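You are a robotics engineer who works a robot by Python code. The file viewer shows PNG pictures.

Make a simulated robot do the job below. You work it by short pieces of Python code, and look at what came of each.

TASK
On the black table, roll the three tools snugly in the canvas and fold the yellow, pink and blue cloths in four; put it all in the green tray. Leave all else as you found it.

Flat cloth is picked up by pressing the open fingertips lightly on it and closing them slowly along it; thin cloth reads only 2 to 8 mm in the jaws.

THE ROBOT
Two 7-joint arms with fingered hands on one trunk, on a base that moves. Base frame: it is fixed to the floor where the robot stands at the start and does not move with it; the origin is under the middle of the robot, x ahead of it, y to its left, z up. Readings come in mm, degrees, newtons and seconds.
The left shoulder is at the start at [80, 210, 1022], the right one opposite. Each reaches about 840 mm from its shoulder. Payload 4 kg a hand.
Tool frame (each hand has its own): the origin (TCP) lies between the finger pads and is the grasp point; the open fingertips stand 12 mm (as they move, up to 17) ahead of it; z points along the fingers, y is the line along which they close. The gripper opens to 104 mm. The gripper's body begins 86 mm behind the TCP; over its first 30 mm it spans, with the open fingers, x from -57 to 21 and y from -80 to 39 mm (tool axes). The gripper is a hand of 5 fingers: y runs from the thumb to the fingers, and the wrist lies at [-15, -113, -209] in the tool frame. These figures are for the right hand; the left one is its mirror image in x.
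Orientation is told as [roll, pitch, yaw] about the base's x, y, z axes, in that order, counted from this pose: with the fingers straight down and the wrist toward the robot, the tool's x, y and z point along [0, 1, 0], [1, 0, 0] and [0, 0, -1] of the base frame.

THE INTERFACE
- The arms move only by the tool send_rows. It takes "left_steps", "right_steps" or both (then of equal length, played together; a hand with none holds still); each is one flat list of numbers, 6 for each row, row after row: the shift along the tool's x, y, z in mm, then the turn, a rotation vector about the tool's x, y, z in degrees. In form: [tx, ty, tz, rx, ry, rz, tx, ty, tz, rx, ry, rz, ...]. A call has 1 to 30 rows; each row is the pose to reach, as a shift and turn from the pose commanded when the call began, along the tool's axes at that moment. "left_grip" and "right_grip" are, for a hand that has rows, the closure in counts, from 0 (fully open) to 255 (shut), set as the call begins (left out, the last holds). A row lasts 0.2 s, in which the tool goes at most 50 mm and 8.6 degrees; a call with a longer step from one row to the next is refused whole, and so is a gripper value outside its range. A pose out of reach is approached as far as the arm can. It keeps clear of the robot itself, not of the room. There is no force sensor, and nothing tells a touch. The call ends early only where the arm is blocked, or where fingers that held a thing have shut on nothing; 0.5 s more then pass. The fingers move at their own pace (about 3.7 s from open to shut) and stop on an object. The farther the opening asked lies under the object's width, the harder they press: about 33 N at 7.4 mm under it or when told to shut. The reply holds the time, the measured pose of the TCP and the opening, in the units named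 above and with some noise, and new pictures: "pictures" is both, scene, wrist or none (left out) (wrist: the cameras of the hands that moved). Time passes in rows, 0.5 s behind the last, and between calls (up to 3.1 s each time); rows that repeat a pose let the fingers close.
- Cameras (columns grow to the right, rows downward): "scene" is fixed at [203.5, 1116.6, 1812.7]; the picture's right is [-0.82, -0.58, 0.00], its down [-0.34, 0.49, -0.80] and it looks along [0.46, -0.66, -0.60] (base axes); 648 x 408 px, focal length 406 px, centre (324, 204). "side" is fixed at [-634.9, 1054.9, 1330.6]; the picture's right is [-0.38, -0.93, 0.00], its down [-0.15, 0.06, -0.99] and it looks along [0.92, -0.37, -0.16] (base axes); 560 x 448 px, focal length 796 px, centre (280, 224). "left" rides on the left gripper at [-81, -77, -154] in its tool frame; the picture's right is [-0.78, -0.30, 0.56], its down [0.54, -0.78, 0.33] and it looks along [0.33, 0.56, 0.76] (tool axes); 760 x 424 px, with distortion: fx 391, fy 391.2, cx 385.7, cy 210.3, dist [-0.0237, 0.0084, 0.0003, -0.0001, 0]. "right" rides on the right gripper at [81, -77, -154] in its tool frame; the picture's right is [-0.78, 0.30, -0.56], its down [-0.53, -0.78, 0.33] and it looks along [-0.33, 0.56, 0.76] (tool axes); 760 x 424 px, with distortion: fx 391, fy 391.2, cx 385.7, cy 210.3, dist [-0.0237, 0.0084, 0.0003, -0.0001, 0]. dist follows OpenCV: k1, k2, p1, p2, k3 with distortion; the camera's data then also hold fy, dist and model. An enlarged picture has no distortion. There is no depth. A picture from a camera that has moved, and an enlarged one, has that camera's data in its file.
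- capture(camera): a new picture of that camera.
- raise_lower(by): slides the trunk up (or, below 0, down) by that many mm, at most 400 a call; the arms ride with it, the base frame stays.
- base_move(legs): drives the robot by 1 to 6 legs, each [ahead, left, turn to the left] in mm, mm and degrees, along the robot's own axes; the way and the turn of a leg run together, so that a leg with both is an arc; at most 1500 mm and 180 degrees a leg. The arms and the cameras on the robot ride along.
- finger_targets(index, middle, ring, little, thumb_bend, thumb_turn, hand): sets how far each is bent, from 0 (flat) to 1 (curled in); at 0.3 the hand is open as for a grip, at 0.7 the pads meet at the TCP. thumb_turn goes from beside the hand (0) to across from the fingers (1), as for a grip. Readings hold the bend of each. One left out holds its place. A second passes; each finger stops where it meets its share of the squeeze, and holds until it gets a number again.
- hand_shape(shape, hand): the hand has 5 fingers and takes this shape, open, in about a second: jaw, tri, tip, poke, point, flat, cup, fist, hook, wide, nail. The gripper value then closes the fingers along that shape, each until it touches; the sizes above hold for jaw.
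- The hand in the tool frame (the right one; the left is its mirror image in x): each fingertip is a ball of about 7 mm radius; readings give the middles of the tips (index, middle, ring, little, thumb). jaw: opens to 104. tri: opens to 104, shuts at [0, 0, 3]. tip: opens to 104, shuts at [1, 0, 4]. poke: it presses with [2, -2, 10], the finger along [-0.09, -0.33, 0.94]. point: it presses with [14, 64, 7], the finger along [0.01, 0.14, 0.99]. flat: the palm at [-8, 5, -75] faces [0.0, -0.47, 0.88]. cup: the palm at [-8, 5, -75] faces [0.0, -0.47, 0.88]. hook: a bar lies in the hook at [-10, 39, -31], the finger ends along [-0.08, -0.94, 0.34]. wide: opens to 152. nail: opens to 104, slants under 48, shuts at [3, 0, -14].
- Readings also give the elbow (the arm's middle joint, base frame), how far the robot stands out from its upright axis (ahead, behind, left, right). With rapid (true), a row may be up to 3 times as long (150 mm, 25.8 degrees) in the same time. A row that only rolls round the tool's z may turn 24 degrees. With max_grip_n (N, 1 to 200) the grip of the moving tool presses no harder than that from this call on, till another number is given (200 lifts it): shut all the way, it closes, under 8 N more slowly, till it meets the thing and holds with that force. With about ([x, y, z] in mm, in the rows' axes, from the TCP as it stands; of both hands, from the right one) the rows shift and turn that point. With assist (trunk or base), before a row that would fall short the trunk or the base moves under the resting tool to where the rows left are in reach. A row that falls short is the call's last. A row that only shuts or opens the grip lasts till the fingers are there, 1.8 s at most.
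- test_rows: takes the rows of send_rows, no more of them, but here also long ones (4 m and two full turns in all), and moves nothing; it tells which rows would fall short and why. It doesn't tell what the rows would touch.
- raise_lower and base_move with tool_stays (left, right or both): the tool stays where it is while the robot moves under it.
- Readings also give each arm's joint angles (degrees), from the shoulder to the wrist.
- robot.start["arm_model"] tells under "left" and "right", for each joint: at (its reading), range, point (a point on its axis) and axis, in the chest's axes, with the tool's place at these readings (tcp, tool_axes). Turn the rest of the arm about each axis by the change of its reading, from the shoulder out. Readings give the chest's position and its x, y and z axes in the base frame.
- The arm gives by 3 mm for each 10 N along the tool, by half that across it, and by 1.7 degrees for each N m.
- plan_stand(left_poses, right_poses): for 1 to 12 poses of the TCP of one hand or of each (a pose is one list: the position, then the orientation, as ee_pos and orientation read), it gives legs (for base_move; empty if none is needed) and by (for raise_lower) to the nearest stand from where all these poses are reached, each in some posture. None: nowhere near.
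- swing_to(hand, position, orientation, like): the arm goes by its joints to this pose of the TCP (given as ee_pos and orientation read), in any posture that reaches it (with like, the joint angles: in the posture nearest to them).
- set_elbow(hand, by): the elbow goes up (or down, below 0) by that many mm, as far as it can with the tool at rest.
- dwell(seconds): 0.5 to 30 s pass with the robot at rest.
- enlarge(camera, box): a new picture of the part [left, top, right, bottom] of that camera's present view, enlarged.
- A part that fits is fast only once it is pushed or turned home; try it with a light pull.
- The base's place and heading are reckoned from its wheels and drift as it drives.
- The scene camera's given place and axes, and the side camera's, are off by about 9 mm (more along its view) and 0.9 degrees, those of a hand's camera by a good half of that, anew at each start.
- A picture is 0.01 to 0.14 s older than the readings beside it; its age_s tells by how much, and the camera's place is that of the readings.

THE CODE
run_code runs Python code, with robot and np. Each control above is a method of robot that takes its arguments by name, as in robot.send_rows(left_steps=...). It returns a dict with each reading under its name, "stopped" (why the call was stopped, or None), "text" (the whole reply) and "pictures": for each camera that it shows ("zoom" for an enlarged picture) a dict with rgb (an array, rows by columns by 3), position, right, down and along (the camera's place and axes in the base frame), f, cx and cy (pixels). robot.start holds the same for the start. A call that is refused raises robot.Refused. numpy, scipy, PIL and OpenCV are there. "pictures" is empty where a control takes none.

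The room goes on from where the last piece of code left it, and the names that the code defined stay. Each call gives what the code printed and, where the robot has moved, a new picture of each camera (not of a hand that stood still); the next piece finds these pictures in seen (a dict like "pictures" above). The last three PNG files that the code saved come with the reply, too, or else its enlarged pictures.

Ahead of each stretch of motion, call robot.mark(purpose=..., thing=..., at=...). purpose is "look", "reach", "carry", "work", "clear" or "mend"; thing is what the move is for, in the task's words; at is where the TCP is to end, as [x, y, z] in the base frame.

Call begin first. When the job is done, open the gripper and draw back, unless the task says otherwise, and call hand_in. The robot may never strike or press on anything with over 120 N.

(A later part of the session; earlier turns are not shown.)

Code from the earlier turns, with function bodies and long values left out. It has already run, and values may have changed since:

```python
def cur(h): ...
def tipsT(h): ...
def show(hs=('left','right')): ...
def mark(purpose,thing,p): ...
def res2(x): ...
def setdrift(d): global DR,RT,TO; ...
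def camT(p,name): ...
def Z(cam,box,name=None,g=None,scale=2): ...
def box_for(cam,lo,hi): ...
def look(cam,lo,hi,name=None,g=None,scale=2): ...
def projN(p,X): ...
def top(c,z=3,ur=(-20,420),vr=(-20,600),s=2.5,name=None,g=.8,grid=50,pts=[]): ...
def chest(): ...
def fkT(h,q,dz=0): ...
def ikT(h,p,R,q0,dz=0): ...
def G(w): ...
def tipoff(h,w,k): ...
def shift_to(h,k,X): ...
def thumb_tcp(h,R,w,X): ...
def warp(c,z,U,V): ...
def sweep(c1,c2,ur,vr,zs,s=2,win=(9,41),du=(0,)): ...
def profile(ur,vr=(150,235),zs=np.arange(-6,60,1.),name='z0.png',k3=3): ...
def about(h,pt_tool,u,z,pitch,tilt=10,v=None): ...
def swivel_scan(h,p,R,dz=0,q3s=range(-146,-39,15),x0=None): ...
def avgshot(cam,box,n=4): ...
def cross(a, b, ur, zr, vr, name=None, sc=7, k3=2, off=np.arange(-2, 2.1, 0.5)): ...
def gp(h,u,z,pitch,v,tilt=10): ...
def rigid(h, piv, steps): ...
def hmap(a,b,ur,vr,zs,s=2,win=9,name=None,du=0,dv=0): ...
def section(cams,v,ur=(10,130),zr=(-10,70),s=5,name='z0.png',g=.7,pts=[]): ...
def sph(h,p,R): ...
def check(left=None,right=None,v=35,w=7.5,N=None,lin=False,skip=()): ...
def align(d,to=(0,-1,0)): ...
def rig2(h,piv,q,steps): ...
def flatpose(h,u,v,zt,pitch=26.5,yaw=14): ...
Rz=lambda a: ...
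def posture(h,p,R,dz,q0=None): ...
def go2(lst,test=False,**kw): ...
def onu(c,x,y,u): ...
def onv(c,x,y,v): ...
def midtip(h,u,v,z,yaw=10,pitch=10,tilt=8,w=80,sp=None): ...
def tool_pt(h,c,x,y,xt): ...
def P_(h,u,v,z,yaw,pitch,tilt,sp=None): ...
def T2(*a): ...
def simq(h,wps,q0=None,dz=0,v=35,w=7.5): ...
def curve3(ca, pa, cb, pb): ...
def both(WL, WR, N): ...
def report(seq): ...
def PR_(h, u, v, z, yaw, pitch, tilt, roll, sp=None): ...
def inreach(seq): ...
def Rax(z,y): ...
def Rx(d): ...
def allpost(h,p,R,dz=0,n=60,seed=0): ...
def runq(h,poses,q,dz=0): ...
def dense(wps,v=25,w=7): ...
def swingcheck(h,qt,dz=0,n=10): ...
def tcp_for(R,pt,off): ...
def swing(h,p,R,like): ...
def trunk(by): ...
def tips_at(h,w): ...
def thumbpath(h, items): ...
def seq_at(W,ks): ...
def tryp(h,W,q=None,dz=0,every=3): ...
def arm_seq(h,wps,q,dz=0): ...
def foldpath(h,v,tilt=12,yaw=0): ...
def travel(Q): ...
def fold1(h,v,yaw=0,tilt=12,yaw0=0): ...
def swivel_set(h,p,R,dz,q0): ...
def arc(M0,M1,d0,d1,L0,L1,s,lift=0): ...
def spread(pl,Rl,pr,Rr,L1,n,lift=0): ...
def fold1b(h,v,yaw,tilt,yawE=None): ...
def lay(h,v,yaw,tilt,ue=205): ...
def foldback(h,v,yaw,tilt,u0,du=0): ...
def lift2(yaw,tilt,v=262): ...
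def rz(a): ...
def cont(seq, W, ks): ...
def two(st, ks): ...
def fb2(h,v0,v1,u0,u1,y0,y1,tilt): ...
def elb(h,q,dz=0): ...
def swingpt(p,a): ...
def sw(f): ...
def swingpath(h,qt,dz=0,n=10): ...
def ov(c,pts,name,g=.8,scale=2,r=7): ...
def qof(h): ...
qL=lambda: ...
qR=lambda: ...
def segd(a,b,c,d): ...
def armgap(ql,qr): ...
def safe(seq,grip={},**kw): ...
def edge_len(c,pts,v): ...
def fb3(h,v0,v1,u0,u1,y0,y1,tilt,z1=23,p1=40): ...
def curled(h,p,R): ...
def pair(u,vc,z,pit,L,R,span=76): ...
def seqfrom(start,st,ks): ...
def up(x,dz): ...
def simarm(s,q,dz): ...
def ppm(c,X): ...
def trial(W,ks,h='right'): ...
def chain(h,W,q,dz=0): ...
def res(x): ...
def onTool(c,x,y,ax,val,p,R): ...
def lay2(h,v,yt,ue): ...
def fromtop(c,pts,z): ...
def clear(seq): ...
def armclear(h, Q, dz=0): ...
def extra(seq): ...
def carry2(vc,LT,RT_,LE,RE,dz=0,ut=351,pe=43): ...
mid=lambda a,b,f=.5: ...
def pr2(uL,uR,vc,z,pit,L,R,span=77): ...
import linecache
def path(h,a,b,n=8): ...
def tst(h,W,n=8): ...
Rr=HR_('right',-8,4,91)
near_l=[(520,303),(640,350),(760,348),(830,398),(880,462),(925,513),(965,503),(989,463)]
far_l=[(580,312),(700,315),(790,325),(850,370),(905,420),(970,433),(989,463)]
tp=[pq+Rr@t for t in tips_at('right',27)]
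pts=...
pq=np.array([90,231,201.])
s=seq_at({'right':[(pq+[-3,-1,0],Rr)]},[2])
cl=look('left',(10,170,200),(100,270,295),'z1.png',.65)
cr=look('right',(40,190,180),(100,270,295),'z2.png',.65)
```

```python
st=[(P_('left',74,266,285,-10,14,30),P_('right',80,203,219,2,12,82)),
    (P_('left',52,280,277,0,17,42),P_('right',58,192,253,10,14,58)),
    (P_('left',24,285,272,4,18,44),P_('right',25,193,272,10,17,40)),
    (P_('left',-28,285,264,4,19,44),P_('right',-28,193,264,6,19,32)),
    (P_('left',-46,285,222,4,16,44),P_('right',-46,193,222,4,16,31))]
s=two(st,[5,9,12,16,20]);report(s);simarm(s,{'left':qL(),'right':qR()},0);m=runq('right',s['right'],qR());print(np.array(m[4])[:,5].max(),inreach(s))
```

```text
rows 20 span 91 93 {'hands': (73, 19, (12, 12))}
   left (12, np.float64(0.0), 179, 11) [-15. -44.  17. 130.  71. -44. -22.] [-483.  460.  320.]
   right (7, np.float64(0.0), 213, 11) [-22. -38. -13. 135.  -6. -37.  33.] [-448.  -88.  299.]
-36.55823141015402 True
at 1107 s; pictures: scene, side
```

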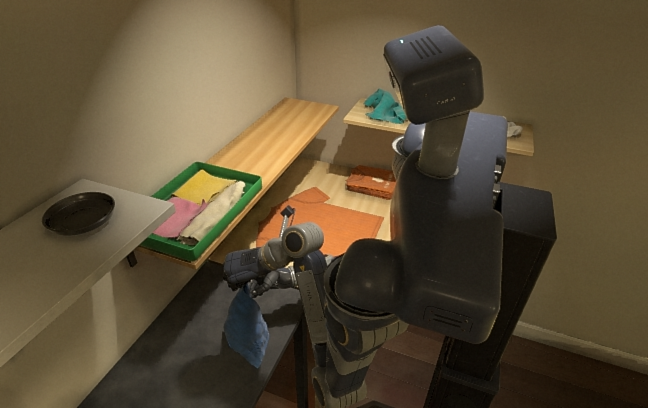

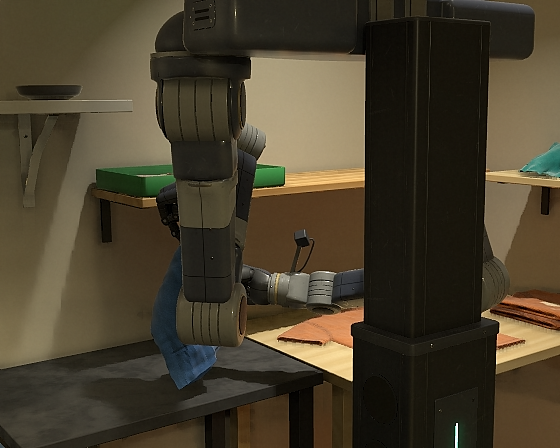

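```python
mark('work','blue cloth: level the strip for the second fold',(-46,239,222))
safe(s);show()
cs=look('scene',(-90,150,-40),(0,330,260),'z0.png',.5)
cd=look('side',(-90,150,-40),(0,330,260),'z1.png',.5)
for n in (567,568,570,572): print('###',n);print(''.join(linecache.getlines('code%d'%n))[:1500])
```

```text
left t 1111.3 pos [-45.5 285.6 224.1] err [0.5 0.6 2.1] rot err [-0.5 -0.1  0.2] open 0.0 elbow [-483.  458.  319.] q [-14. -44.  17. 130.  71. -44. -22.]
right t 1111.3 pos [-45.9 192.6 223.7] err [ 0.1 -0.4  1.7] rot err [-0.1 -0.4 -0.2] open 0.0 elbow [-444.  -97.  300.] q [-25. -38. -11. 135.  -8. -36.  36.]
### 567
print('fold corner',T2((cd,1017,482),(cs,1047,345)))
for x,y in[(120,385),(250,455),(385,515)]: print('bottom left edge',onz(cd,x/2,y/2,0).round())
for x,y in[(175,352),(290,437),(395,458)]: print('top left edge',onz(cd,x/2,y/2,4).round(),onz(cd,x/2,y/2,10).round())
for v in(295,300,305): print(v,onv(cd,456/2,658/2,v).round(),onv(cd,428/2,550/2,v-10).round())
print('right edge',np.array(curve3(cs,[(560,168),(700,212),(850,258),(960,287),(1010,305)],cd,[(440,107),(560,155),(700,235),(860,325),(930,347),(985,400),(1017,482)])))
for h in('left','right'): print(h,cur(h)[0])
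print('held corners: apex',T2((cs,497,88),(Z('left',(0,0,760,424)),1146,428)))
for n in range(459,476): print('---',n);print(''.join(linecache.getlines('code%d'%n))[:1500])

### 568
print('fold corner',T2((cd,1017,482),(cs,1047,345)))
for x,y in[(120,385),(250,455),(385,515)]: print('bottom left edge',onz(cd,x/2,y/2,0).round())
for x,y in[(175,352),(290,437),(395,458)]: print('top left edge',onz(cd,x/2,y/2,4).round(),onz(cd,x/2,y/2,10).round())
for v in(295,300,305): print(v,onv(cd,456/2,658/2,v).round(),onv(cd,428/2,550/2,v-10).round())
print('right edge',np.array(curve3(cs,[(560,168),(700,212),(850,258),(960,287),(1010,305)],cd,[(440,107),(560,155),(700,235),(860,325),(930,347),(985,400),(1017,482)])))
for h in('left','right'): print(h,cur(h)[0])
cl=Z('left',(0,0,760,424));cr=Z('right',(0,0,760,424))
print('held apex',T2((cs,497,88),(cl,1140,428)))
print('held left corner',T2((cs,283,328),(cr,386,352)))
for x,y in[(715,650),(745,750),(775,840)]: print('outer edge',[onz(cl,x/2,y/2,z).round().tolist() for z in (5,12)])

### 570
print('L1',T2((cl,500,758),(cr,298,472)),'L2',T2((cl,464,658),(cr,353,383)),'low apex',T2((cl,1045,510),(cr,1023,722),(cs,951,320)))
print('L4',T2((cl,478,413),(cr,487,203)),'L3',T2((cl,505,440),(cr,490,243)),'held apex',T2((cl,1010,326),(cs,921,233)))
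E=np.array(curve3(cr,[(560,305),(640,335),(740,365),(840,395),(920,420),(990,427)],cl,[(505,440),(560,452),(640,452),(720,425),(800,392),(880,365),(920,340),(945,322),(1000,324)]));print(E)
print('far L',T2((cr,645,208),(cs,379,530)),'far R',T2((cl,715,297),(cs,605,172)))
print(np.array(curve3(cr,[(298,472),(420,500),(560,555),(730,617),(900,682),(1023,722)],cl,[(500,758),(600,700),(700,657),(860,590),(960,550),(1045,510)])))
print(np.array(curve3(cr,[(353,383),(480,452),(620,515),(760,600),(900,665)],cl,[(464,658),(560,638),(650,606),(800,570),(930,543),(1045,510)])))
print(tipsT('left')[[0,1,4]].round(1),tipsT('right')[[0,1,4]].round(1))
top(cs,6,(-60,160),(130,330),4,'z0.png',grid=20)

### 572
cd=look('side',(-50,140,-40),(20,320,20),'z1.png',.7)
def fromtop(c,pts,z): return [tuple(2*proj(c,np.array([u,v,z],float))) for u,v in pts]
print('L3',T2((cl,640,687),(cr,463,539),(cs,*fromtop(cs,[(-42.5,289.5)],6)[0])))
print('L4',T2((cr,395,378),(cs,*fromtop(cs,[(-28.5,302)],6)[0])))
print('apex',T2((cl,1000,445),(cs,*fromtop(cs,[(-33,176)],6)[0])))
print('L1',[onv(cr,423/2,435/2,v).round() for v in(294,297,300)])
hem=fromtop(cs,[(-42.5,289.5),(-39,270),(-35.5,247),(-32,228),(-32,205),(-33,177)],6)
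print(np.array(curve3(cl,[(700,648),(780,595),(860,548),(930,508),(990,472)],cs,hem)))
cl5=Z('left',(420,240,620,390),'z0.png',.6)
at 1112 s; pictures: scene, right, left, side, z0.png, z1.png
```

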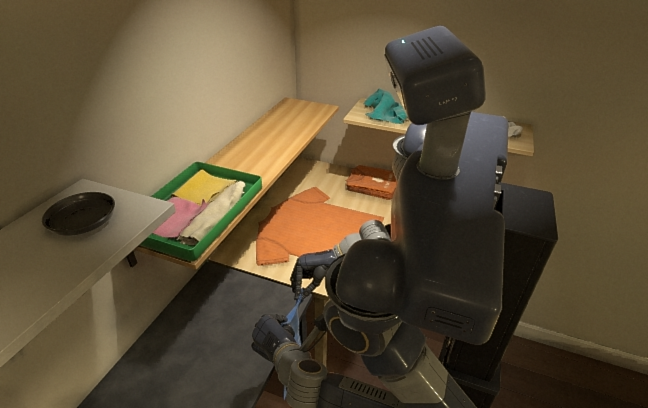

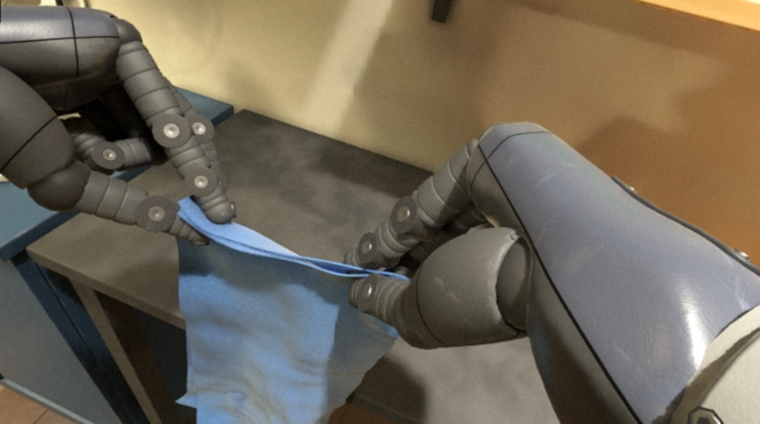

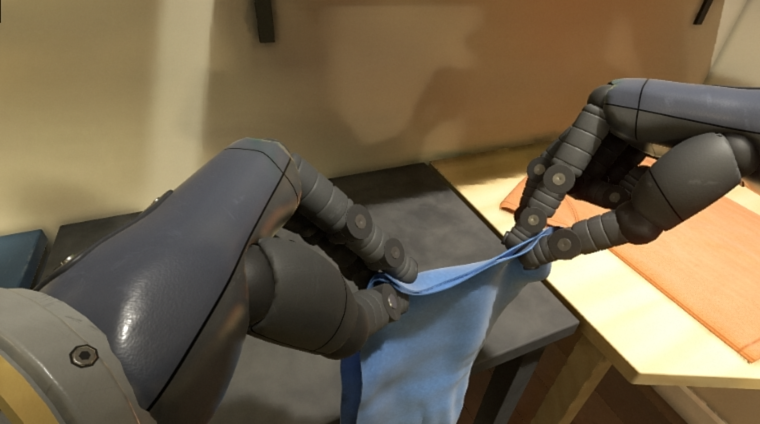

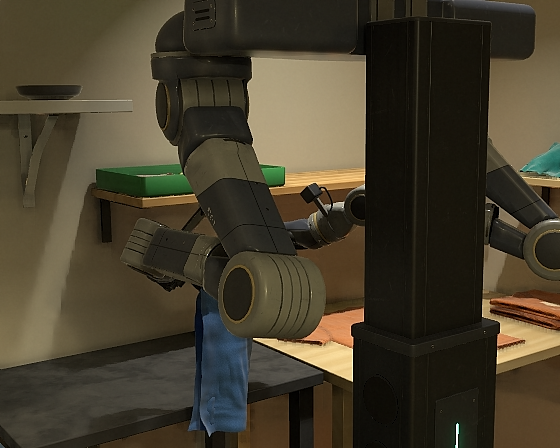

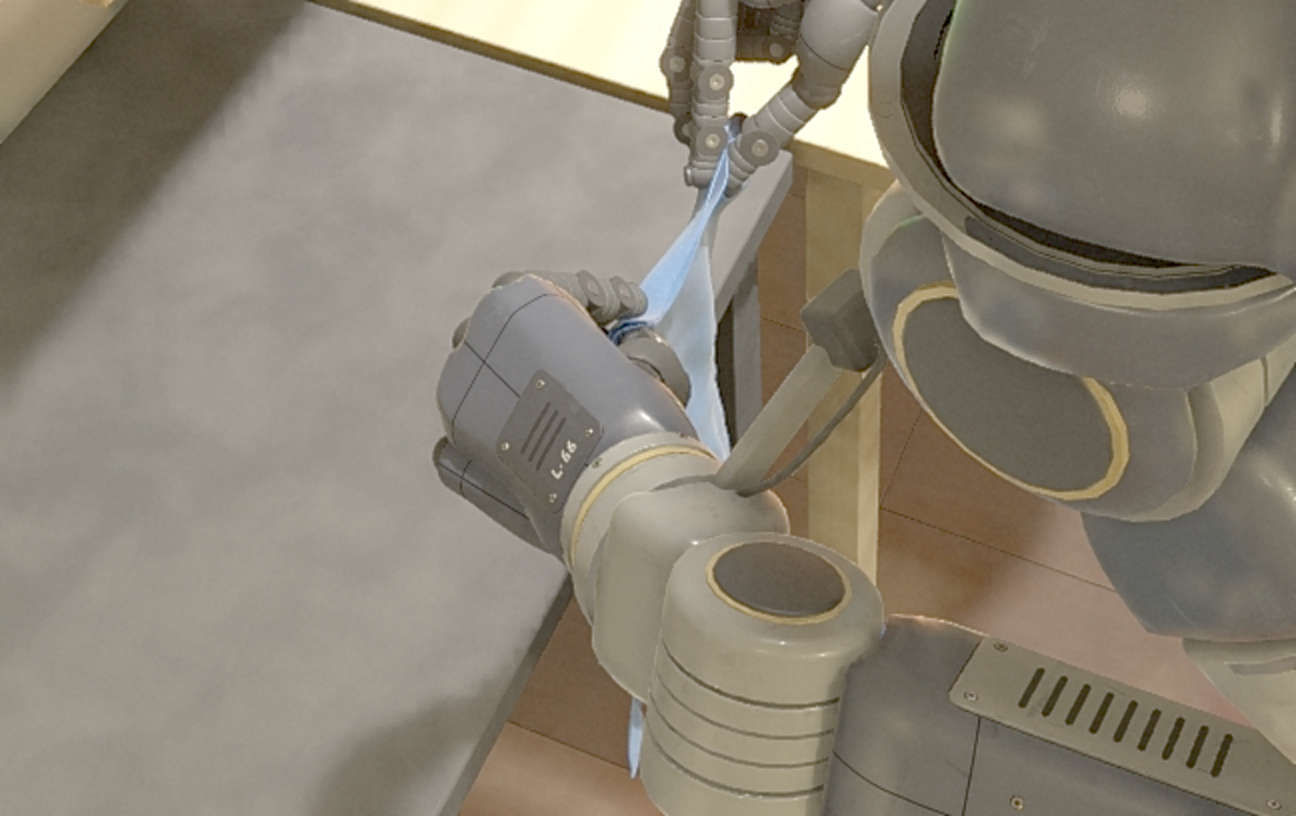

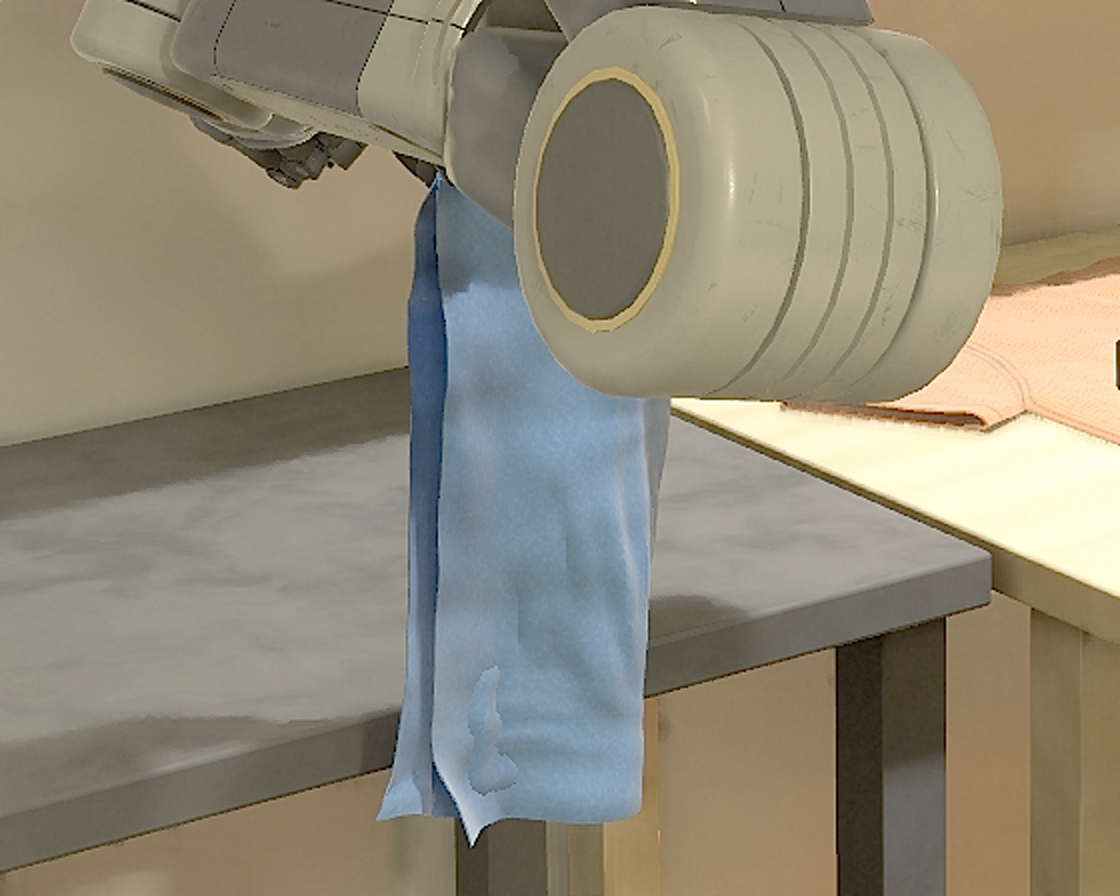

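```python
cr=Z('right',(0,0,760,424))
print('far layer corner',T2((cd,378,820),(cs,634,778)),T2((cd,378,820),(cr,354,804)))
print('near layer corner',[onu(cd,472/2,846/2,u).round().tolist() for u in(-55,-65,-75)])
print('fold corner',[onu(cd,640/2,812/2,u).round().tolist() for u in(-30,-40,-50,-60)])
VL2,VR2=285,193
s=both(lay('left',VL2,4,41,210),lay('right',VR2,4,29,210),13);report(s);simarm(s,{'left':qL(),'right':qR()},0);print(inreach(s))
```

```text
far layer corner (array([-67.8, 337.1, -11.2]), [0.3, 0.3]) (array([-67.5, 337.7, -11.1]), [0.4, 0.4])
near layer corner [[-55.0, 291.0, -38.0], [-65.0, 297.0, -33.0], [-75.0, 303.0, -28.0]]
fold corner [[-30.0, 200.0, -57.0], [-40.0, 206.0, -51.0], [-50.0, 213.0, -46.0], [-60.0, 219.0, -41.0]]
rows 13 span 92 92 {'hands': (72, 12, (12, 12)), 'ltable': (21, 12, 8), 'rtable': (32, 12, 8)}
   left (22, np.float64(0.0), 180, 7) [-11.  16.  24.  56.  63. -46. -45.] [-206.  392.  229.]
   right (17, np.float64(0.0), 227, 6) [-26.  13.  19.  64.  37. -29. -16.] [-222.   21.  226.]
True
at 1112 s; pictures: scene, side, 2410_zoom.png
```

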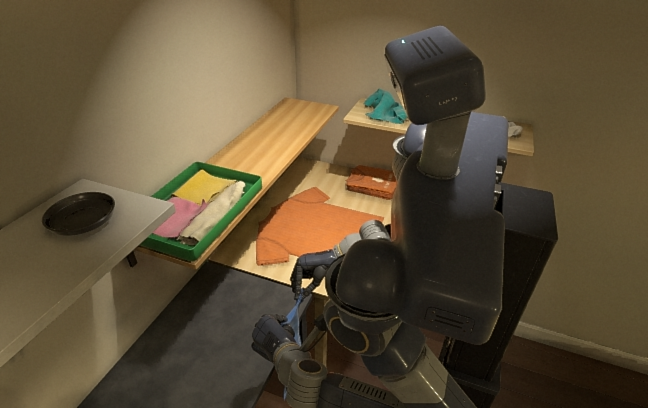

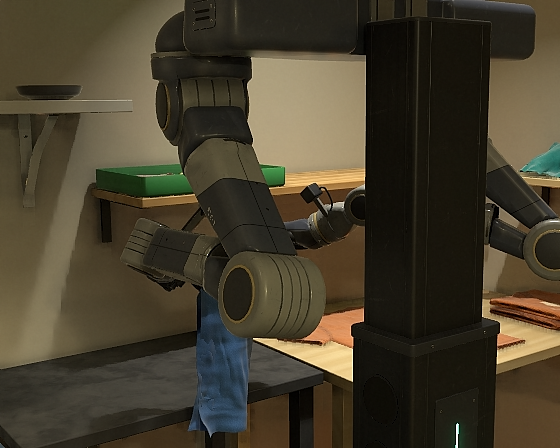

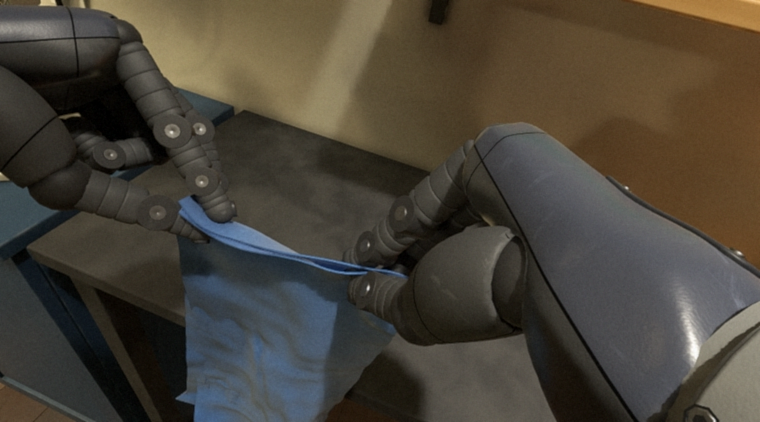

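```python
for tL,tR in[(41,29),(46,20),(48,17),(50,14),(46,14)]:
    s=both(lay('left',VL2,4,tL,212),lay('right',VR2,4,tR,212),13)
    full=cont(s,{'left':fb3('left',VL2,VL2,218,10,4,6,tL),'right':fb3('right',VR2,VR2,218,8,4,2,tR)},[2,4,6,8,11,13,15])
    print(tL,tR,inreach(full));report(full);simarm(full,{'left':qL(),'right':qR()},0)
```

```text
41 29 True
rows 28 span 92 92 {'hands': (72, 16, (12, 12)), 'ltable': (21, 27, 8), 'rtable': (30, 27, 8)}
   left (22, np.float64(0.0), 155, 11) [  -0.  -20.    8.   68.  121.  -57. -108.] [-389.  409.  248.]
   right (17, np.float64(0.0), 215, 9) [-25. -24.  -8.  75.  16.  31.   7.] [-390.  -70.  256.]
46 20 True
rows 28 span 92 92 {'hands': (71, 14, (12, 12)), 'ltable': (15, 12, 8), 'rtable': (36, 27, 8)}
   left (23, np.float64(0.0), 168, 10) [  -4.  -17.   13.   64.  120.  -62. -105.] [-375.  415.  242.]
   right (16, np.float64(0.0), 82, 12) [ 24. -33. -27.  77. -31.  31.  24.] [-432.   57.  281.]
48 17 True
rows 28 span 92 92 {'hands': (71, 19, (12, 12)), 'ltable': (13, 12, 8), 'rtable': (39, 27, 8)}
   left (24, np.float64(0.0), 173, 9) [  -6.  -16.   15.   62.  120.  -65. -104.] [-368.  416.  239.]
   right (16, np.float64(0.1), 161, 50) [ -35.  -22.  -12.   77. -123.  -39.  145.] [-368.  -89.  252.]
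50 14 True
rows 28 span 92 92 {'hands': (70, 6, (12, 12)), 'ltable': (11, 12, 8), 'rtable': (40, 27, 8)}
   left (24, np.float64(0.0), 177, 9) [  -7.  -15.   17.   60.  119.  -67. -102.] [-362.  417.  237.]
   right (16, np.float64(0.0), 177, 30) [ -31.  -22.  -16.   78. -120.  -40.  139.] [-372.  -81.  251.]
46 14 True
rows 28 span 92 92 {'hands': (70, 17, (12, 12)), 'ltable': (15, 12, 8), 'rtable': (40, 27, 8)}
   left (23, np.float64(0.0), 168, 10) [  -4.  -17.   13.   64.  120.  -62. -105.] [-375.  415.  242.]
   right (16, np.float64(0.0), 177, 30) [ -31.  -22.  -16.   78. -120.  -40.  139.] [-372.  -81.  251.]
at 1112 s; pictures: scene, side
```

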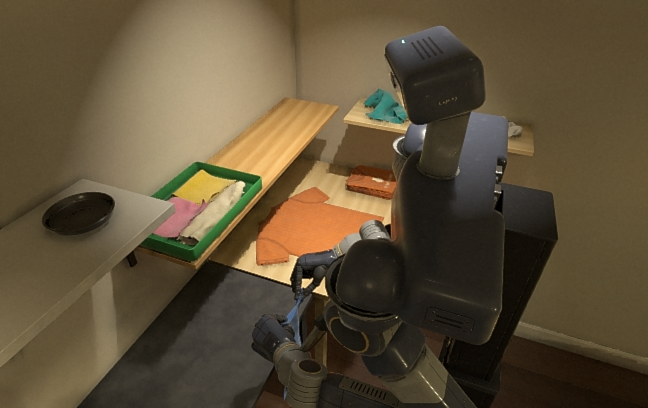

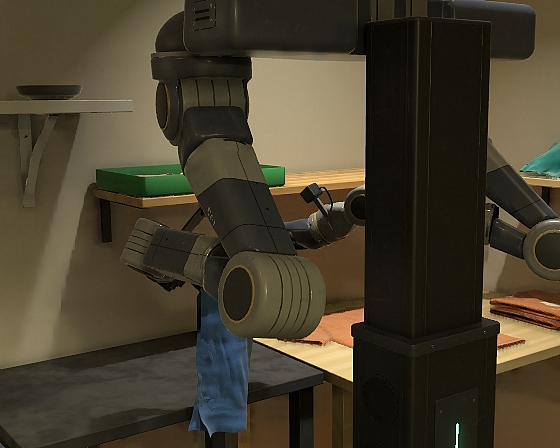

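```python
s=both(lay('left',VL2,4,47,210),lay('right',VR2+0.5,4,18,210),13);report(s)
mark('work','blue cloth: lay the strip on the table',(210,239,26));safe(s);show()
cs=look('scene',(-40,130,-50),(240,330,30),'z0.png',.6)
cd=look('side',(-40,150,-40),(120,320,30),'z1.png',.6)
top(cs,2,(-60,260),(120,360),3,'z2.png',grid=20)
```

```text
rows 13 span 92 92 {'hands': (70, 6, (12, 12)), 'ltable': (14, 12, 8), 'rtable': (42, 12, 8)}
left t 1115.1 pos [211.3 285.1  25.2] err [ 1.3  0.1 -0.8] rot err [-0.2  0.2  0.1] open 0.0 elbow [-194.  390.  232.] q [-11.  18.  28.  51.  68. -52. -50.]
right t 1115.1 pos [210.9 193.1  26.2] err [ 0.9 -0.4  0.2] rot err [-0.   0.  -0.1] open 0.0 elbow [-220.    5.  225.] q [-16.  12.  -4.  68.   5. -28.  17.]
at 1115 s; pictures: scene, right, left, side, z0.png, z1.png, z2.png
```

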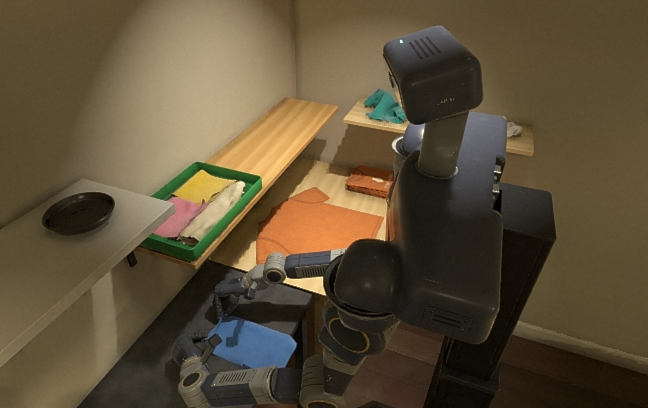

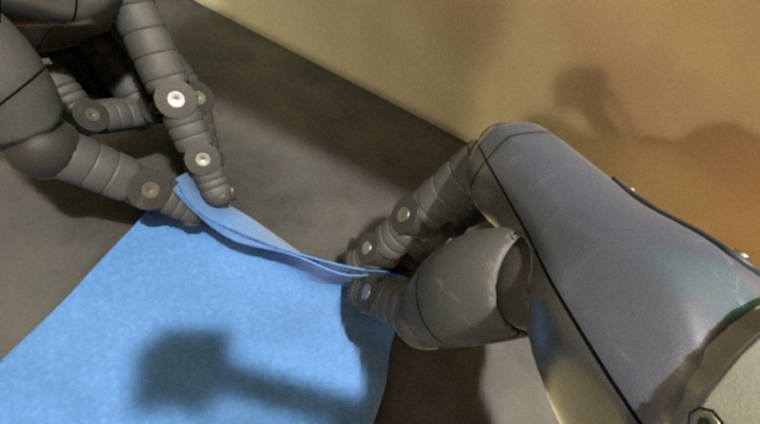

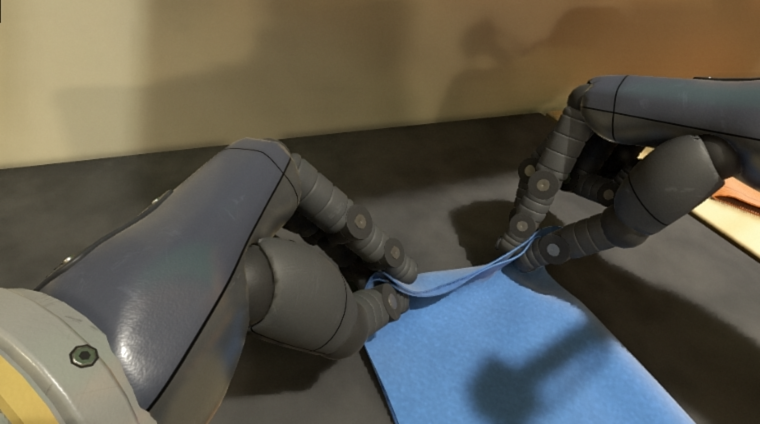

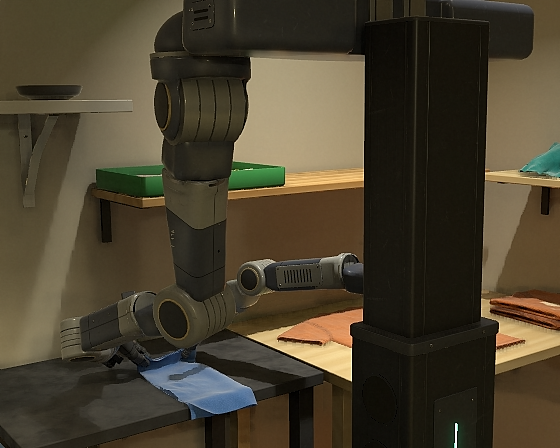

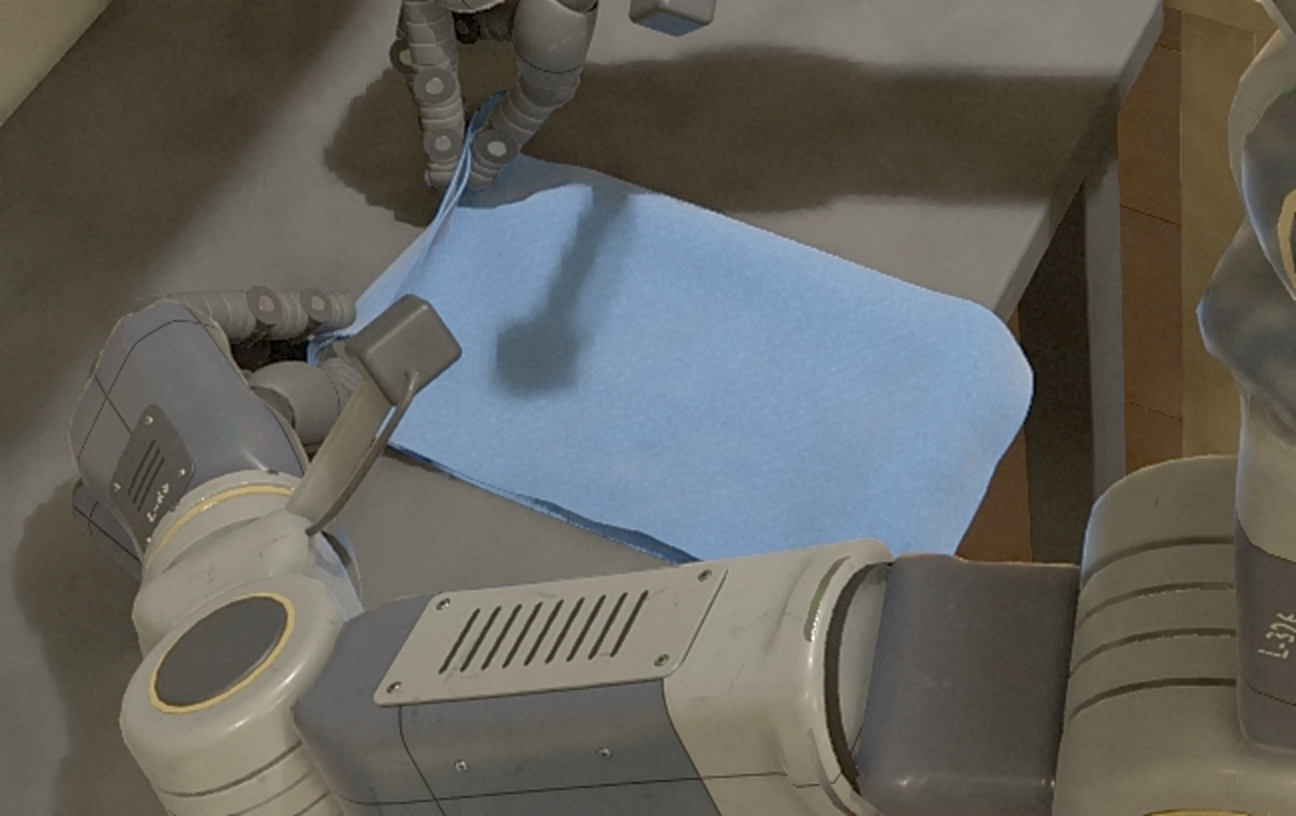

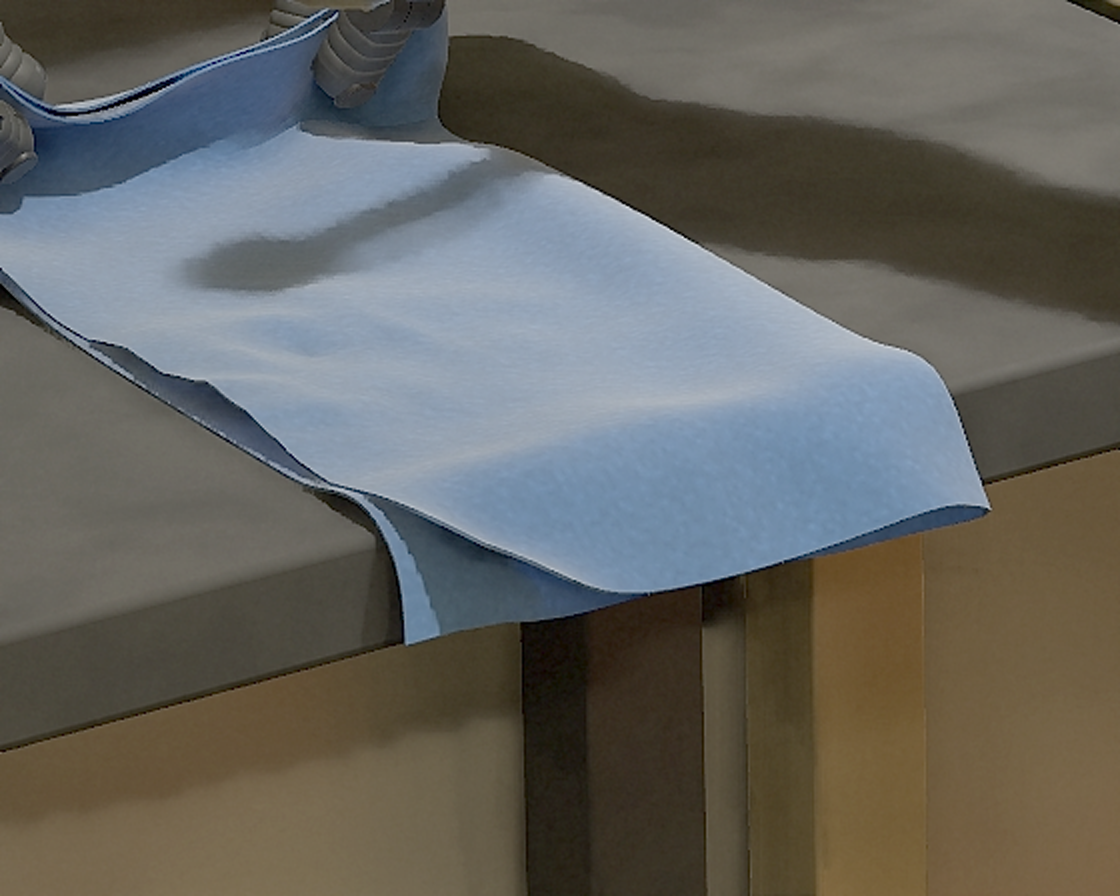

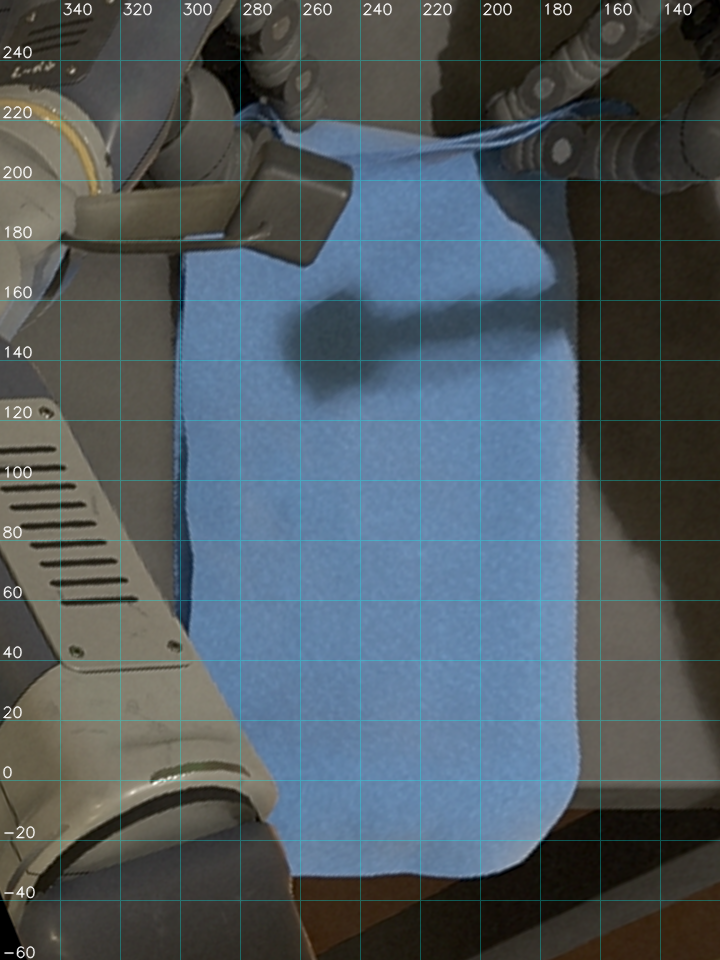

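```python
for v in(298,302): print('bottom left',v,edge_len(cd,[(300,483),(345,495),(378,525),(398,575),(406,645)],v))
for v in(294,298,302): print('top left',v,edge_len(cd,[(330,483),(400,502),(480,545),(560,575),(610,591),(650,594)],v))
for v in(168,172,176): print('fold side',v,edge_len(cd,[(870,342),(910,350),(940,375),(965,435),(991,511)],v))
print(curve3(cd,[(870,342),(910,350),(940,375),(965,435),(991,511)],cs,[(900,280),(970,300),(1000,320),(1025,355),(1033,390),(1025,425)]))
print('near hem',curve3(cd,[(991,511),(940,513),(870,535),(780,565),(700,583),(650,594)],cs,[(1033,390),(1025,425),(1000,460),(985,495),(955,555)]))
cl=Z('left',(0,0,760,424));cr=Z('right',(0,0,760,424))
print('held apex',T2((cs,502,93),(cl,1118,452)))
print('held left corner',T2((cs,308,345),(cr,352,352)),T2((cs,318,338),(cr,372,346)))
print(tipsT('left')[[0,1,4]].round(1),tipsT('right')[[0,1,4]].round(1))
cd2=look('side',(-60,240,-40),(10,320,20),'z1.png',.6)
```

```text
bottom left 298 (array([[ 33., 298.,  -1.],
       [ 14., 298.,   2.],
       [  1., 298.,   0.],
       [ -7., 298.,  -8.],
       [ -9., 298., -21.]]), np.float64(57.0))
bottom left 302 (array([[ 25., 302.,   2.],
       [  7., 302.,   5.],
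       [ -6., 302.,   3.],
       [-14., 302.,  -4.],
       [-16., 302., -18.]]), np.float64(57.0))
top left 294 (array([[ 28., 294.,  -1.],
       [ -1., 294.,   5.],
       [-32., 294.,   6.],
       [-62., 294.,  10.],
       [-81., 294.,  13.],
       [-95., 294.,  17.]]), np.float64(125.0))
top left 298 (array([[  20.,  298.,    3.],
       [  -8.,  298.,    8.],
       [ -39.,  298.,    9.],
       [ -69.,  298.,   13.],
       [ -88.,  298.,   16.],
       [-102.,  298.,   20.]]), np.float64(124.0))
top left 302 (array([[  13.,  302.,    6.],
       [ -15.,  302.,   11.],
       [ -46.,  302.,   12.],
       [ -76.,  302.,   16.],
       [ -94.,  302.,   19.],
       [-109.,  302.,   23.]]), np.float64(123.0))
fold side 168 (array([[ 25., 168.,   2.],
       [ 10., 168.,   5.],
       [ -2., 168.,   3.],
       [-11., 168.,  -7.],
       [-20., 168., -21.]]), np.float64(57.0))
fold side 172 (array([[ 19., 172.,   5.],
       [  3., 172.,   7.],
       [ -8., 172.,   5.],
       [-17., 172.,  -5.],
       [-26., 172., -18.]]), np.float64(56.0))
fold side 176 (array([[ 12., 176.,   7.],
       [ -3., 176.,  10.],
       [-14., 176.,   8.],
       [-23., 176.,  -2.],
       [-32., 176., -15.]]), np.float64(56.0))
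[[-38.0, 208.3, 29.5, 0.0], [8.7, 168.5, 5.0, 0.0], [-6.5, 171.4, 4.8, 0.2], [1.7, 159.8, -13.2, 0.0], [23.3, 139.1, -41.6, 0.0]]
near hem [[-24.7, 175.4, -19.5, 4.0], [-25.3, 183.9, -15.8, 0.0], [-27.5, 202.1, -15.4, 0.0], [-26.0, 222.4, -17.4, 0.1], [-26.7, 241.4, -16.2, 0.1], [-27.0, 253.2, -15.6, 0.0]]
held apex (array([208. , 168.1,  31.5]), [1.5, 1.5])
held left corner (array([205.2, 293.4,  34.7]), [2.2, 2.2]) (array([204.9, 289.9,  36.8]), [0.0, 0.0])
[[207.6 275.7  29.6]
 [211.2 289.1  15.8]
 [200.9 284.6  21.1]] [[211.5 203.7  25.5]
 [210.7 185.6  20.9]
 [203.9 195.6  21.8]]
at 1115 s; pictures: z1.png
```

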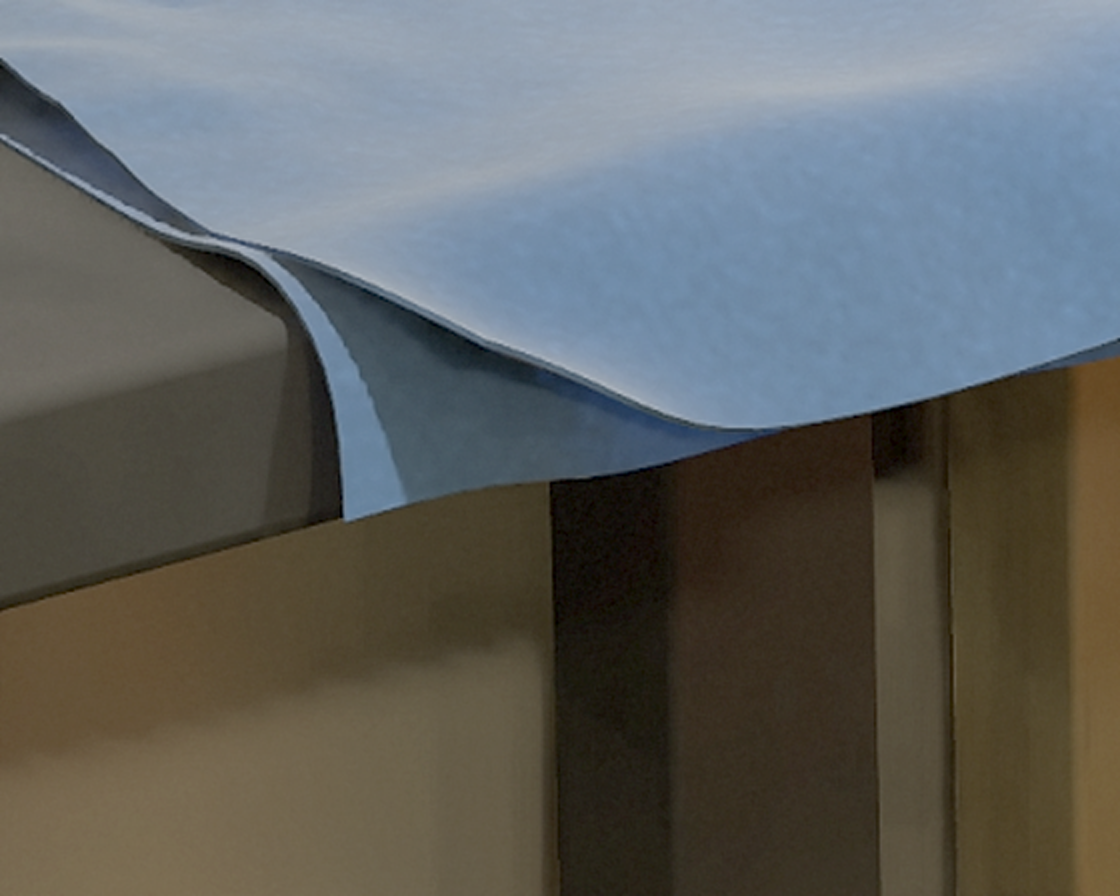

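```python
def fb4(h,v0,v1,u0,u1,y0,y1,tilts,z1=23,p1=40):
    out=[]
    for (u,z,pit),t in zip([(205,30,12),(195,54,14),(160,88,18),(107,98,24),(52,68,32),(16,38,38),(2,z1,p1)],tilts):
        f=(205-u)/203.
        out.append(P_(h,u0+(u1-u0)*f,v0+(v1-v0)*f,z,y0+(y1-y0)*f,pit,t))
    return out
for tl_,tr_,yr in[([47,47,46,46,45,44,44],[18,21,25,28,29,29,29],2),([47]*7,[18,20,23,25,26,26,26],2),([47]*7,[18,20,22,24,24,24,24],-2),([47]*7,[18,18,18,18,18,18,18],-6),([47]*7,[18,18,18,18,18,18,18],10)]:
    s=seq_at({'left':fb4('left',VL2,VL2,213,12,4,6,tl_),'right':fb4('right',VR2+.5,VR2+.5,213,10,4,yr,tr_)},[2,4,6,8,11,13,15]);report(s);print(inreach(s))
    simarm(s,{'left':qL(),'right':qR()},0)
```

```text
rows 15 span 92 92 {'hands': (70, 0, (12, 12)), 'ltable': (16, 0, 8), 'rtable': (30, 14, 8)}
True
   left (42, np.float64(0.0), 166, 10) [  -4.  -19.   12.   66.  122.  -60. -106.] [-379.  415.  245.]
   right (41, np.float64(0.0), 206, 9) [-28. -24.  -7.  75.  19.  32.   4.] [-383.  -76.  256.]
rows 15 span 92 92 {'hands': (70, 0, (12, 12)), 'ltable': (16, 0, 8), 'rtable': (32, 14, 8)}
True
   left (43, np.float64(0.0), 172, 9) [  -6.  -17.   14.   63.  121.  -63. -104.] [-369.  417.  241.]
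   right (39, np.float64(0.0), 173, 9) [ -7. -26. -17.  76.   1.  30.  11.] [-408.  -32.  262.]
rows 15 span 92 92 {'hands': (70, 0, (12, 12)), 'ltable': (16, 0, 8), 'rtable': (34, 14, 8)}
True
   left (43, np.float64(0.0), 172, 9) [  -6.  -17.   14.   63.  121.  -63. -104.] [-369.  417.  241.]
   right (34, np.float64(0.0), 97, 10) [ 20. -32. -27.  76. -20.  32.  20.] [-428.   42.  277.]
rows 15 span 92 92 {'hands': (70, 0, (12, 12)), 'ltable': (16, 0, 8), 'rtable': (38, 14, 8)}
True
   left (43, np.float64(0.0), 172, 9) [  -6.  -17.   14.   63.  121.  -63. -104.] [-369.  417.  241.]
   right (32, np.float64(0.0), 197, 21) [ -30.  -20.  -21.   75. -115.  -48.  139.] [-361.  -76.  247.]
rows 15 span 92 92 {'hands': (70, 0, (12, 12)), 'ltable': (16, 0, 8), 'rtable': (38, 14, 8)}
True
   left (43, np.float64(0.0), 172, 9) [  -6.  -17.   14.   63.  121.  -63. -104.] [-369.  417.  241.]
   right (38, np.float64(0.0), 153, 9) [  1. -28. -18.  79. -15.  26.  17.] [-417.  -14.  266.]
at 1115 s; pictures: scene, side
```

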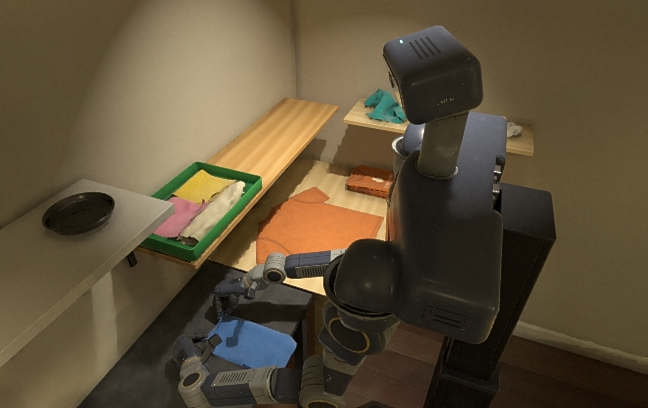

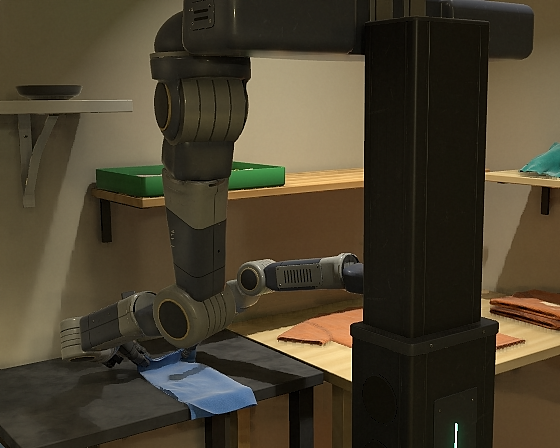

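```python
s=seq_at({'left':fb4('left',VL2,VL2+1,213,12,4,6,[47,47,47,46,46,45,45]),'right':fb4('right',VR2+.5,VR2+1.5,213,10,4,2,[18,20,23,26,27,27,27])},[2,4,6,8,11,13,15]);report(s)
mark('work','blue cloth: second fold',(11,240,23));safe(s);show()
cs=look('scene',(-40,130,-30),(140,320,40),'z0.png',.6)
cl=Z('left',(300,100,760,424),'z1.png',.75)
cr=Z('right',(60,100,520,424),'z2.png',.75)
cd=look('side',(-40,130,-40),(120,320,30))
```

```text
rows 15 span 92 92 {'hands': (70, 0, (12, 12)), 'ltable': (16, 0, 8), 'rtable': (32, 14, 8)}
left t 1118.9 pos [ 11.9 286.3  23.7] err [-0.1  0.3  0.7] rot err [-0.4  0.3  0.2] open 0.0 elbow [-379.  424.  244.] q [  -9.  -18.   14.   65.  124.  -60. -106.]
right t 1118.9 pos [  9.5 194.3  23. ] err [-0.5 -0.2  0. ] rot err [-0.2 -0.  -0. ] open 0.0 elbow [-403.  -46.  259.] q [-13. -25. -14.  76.   7.  30.   9.]
at 1119 s; pictures: scene, right, left, side, z0.png, z1.png, z2.png
```

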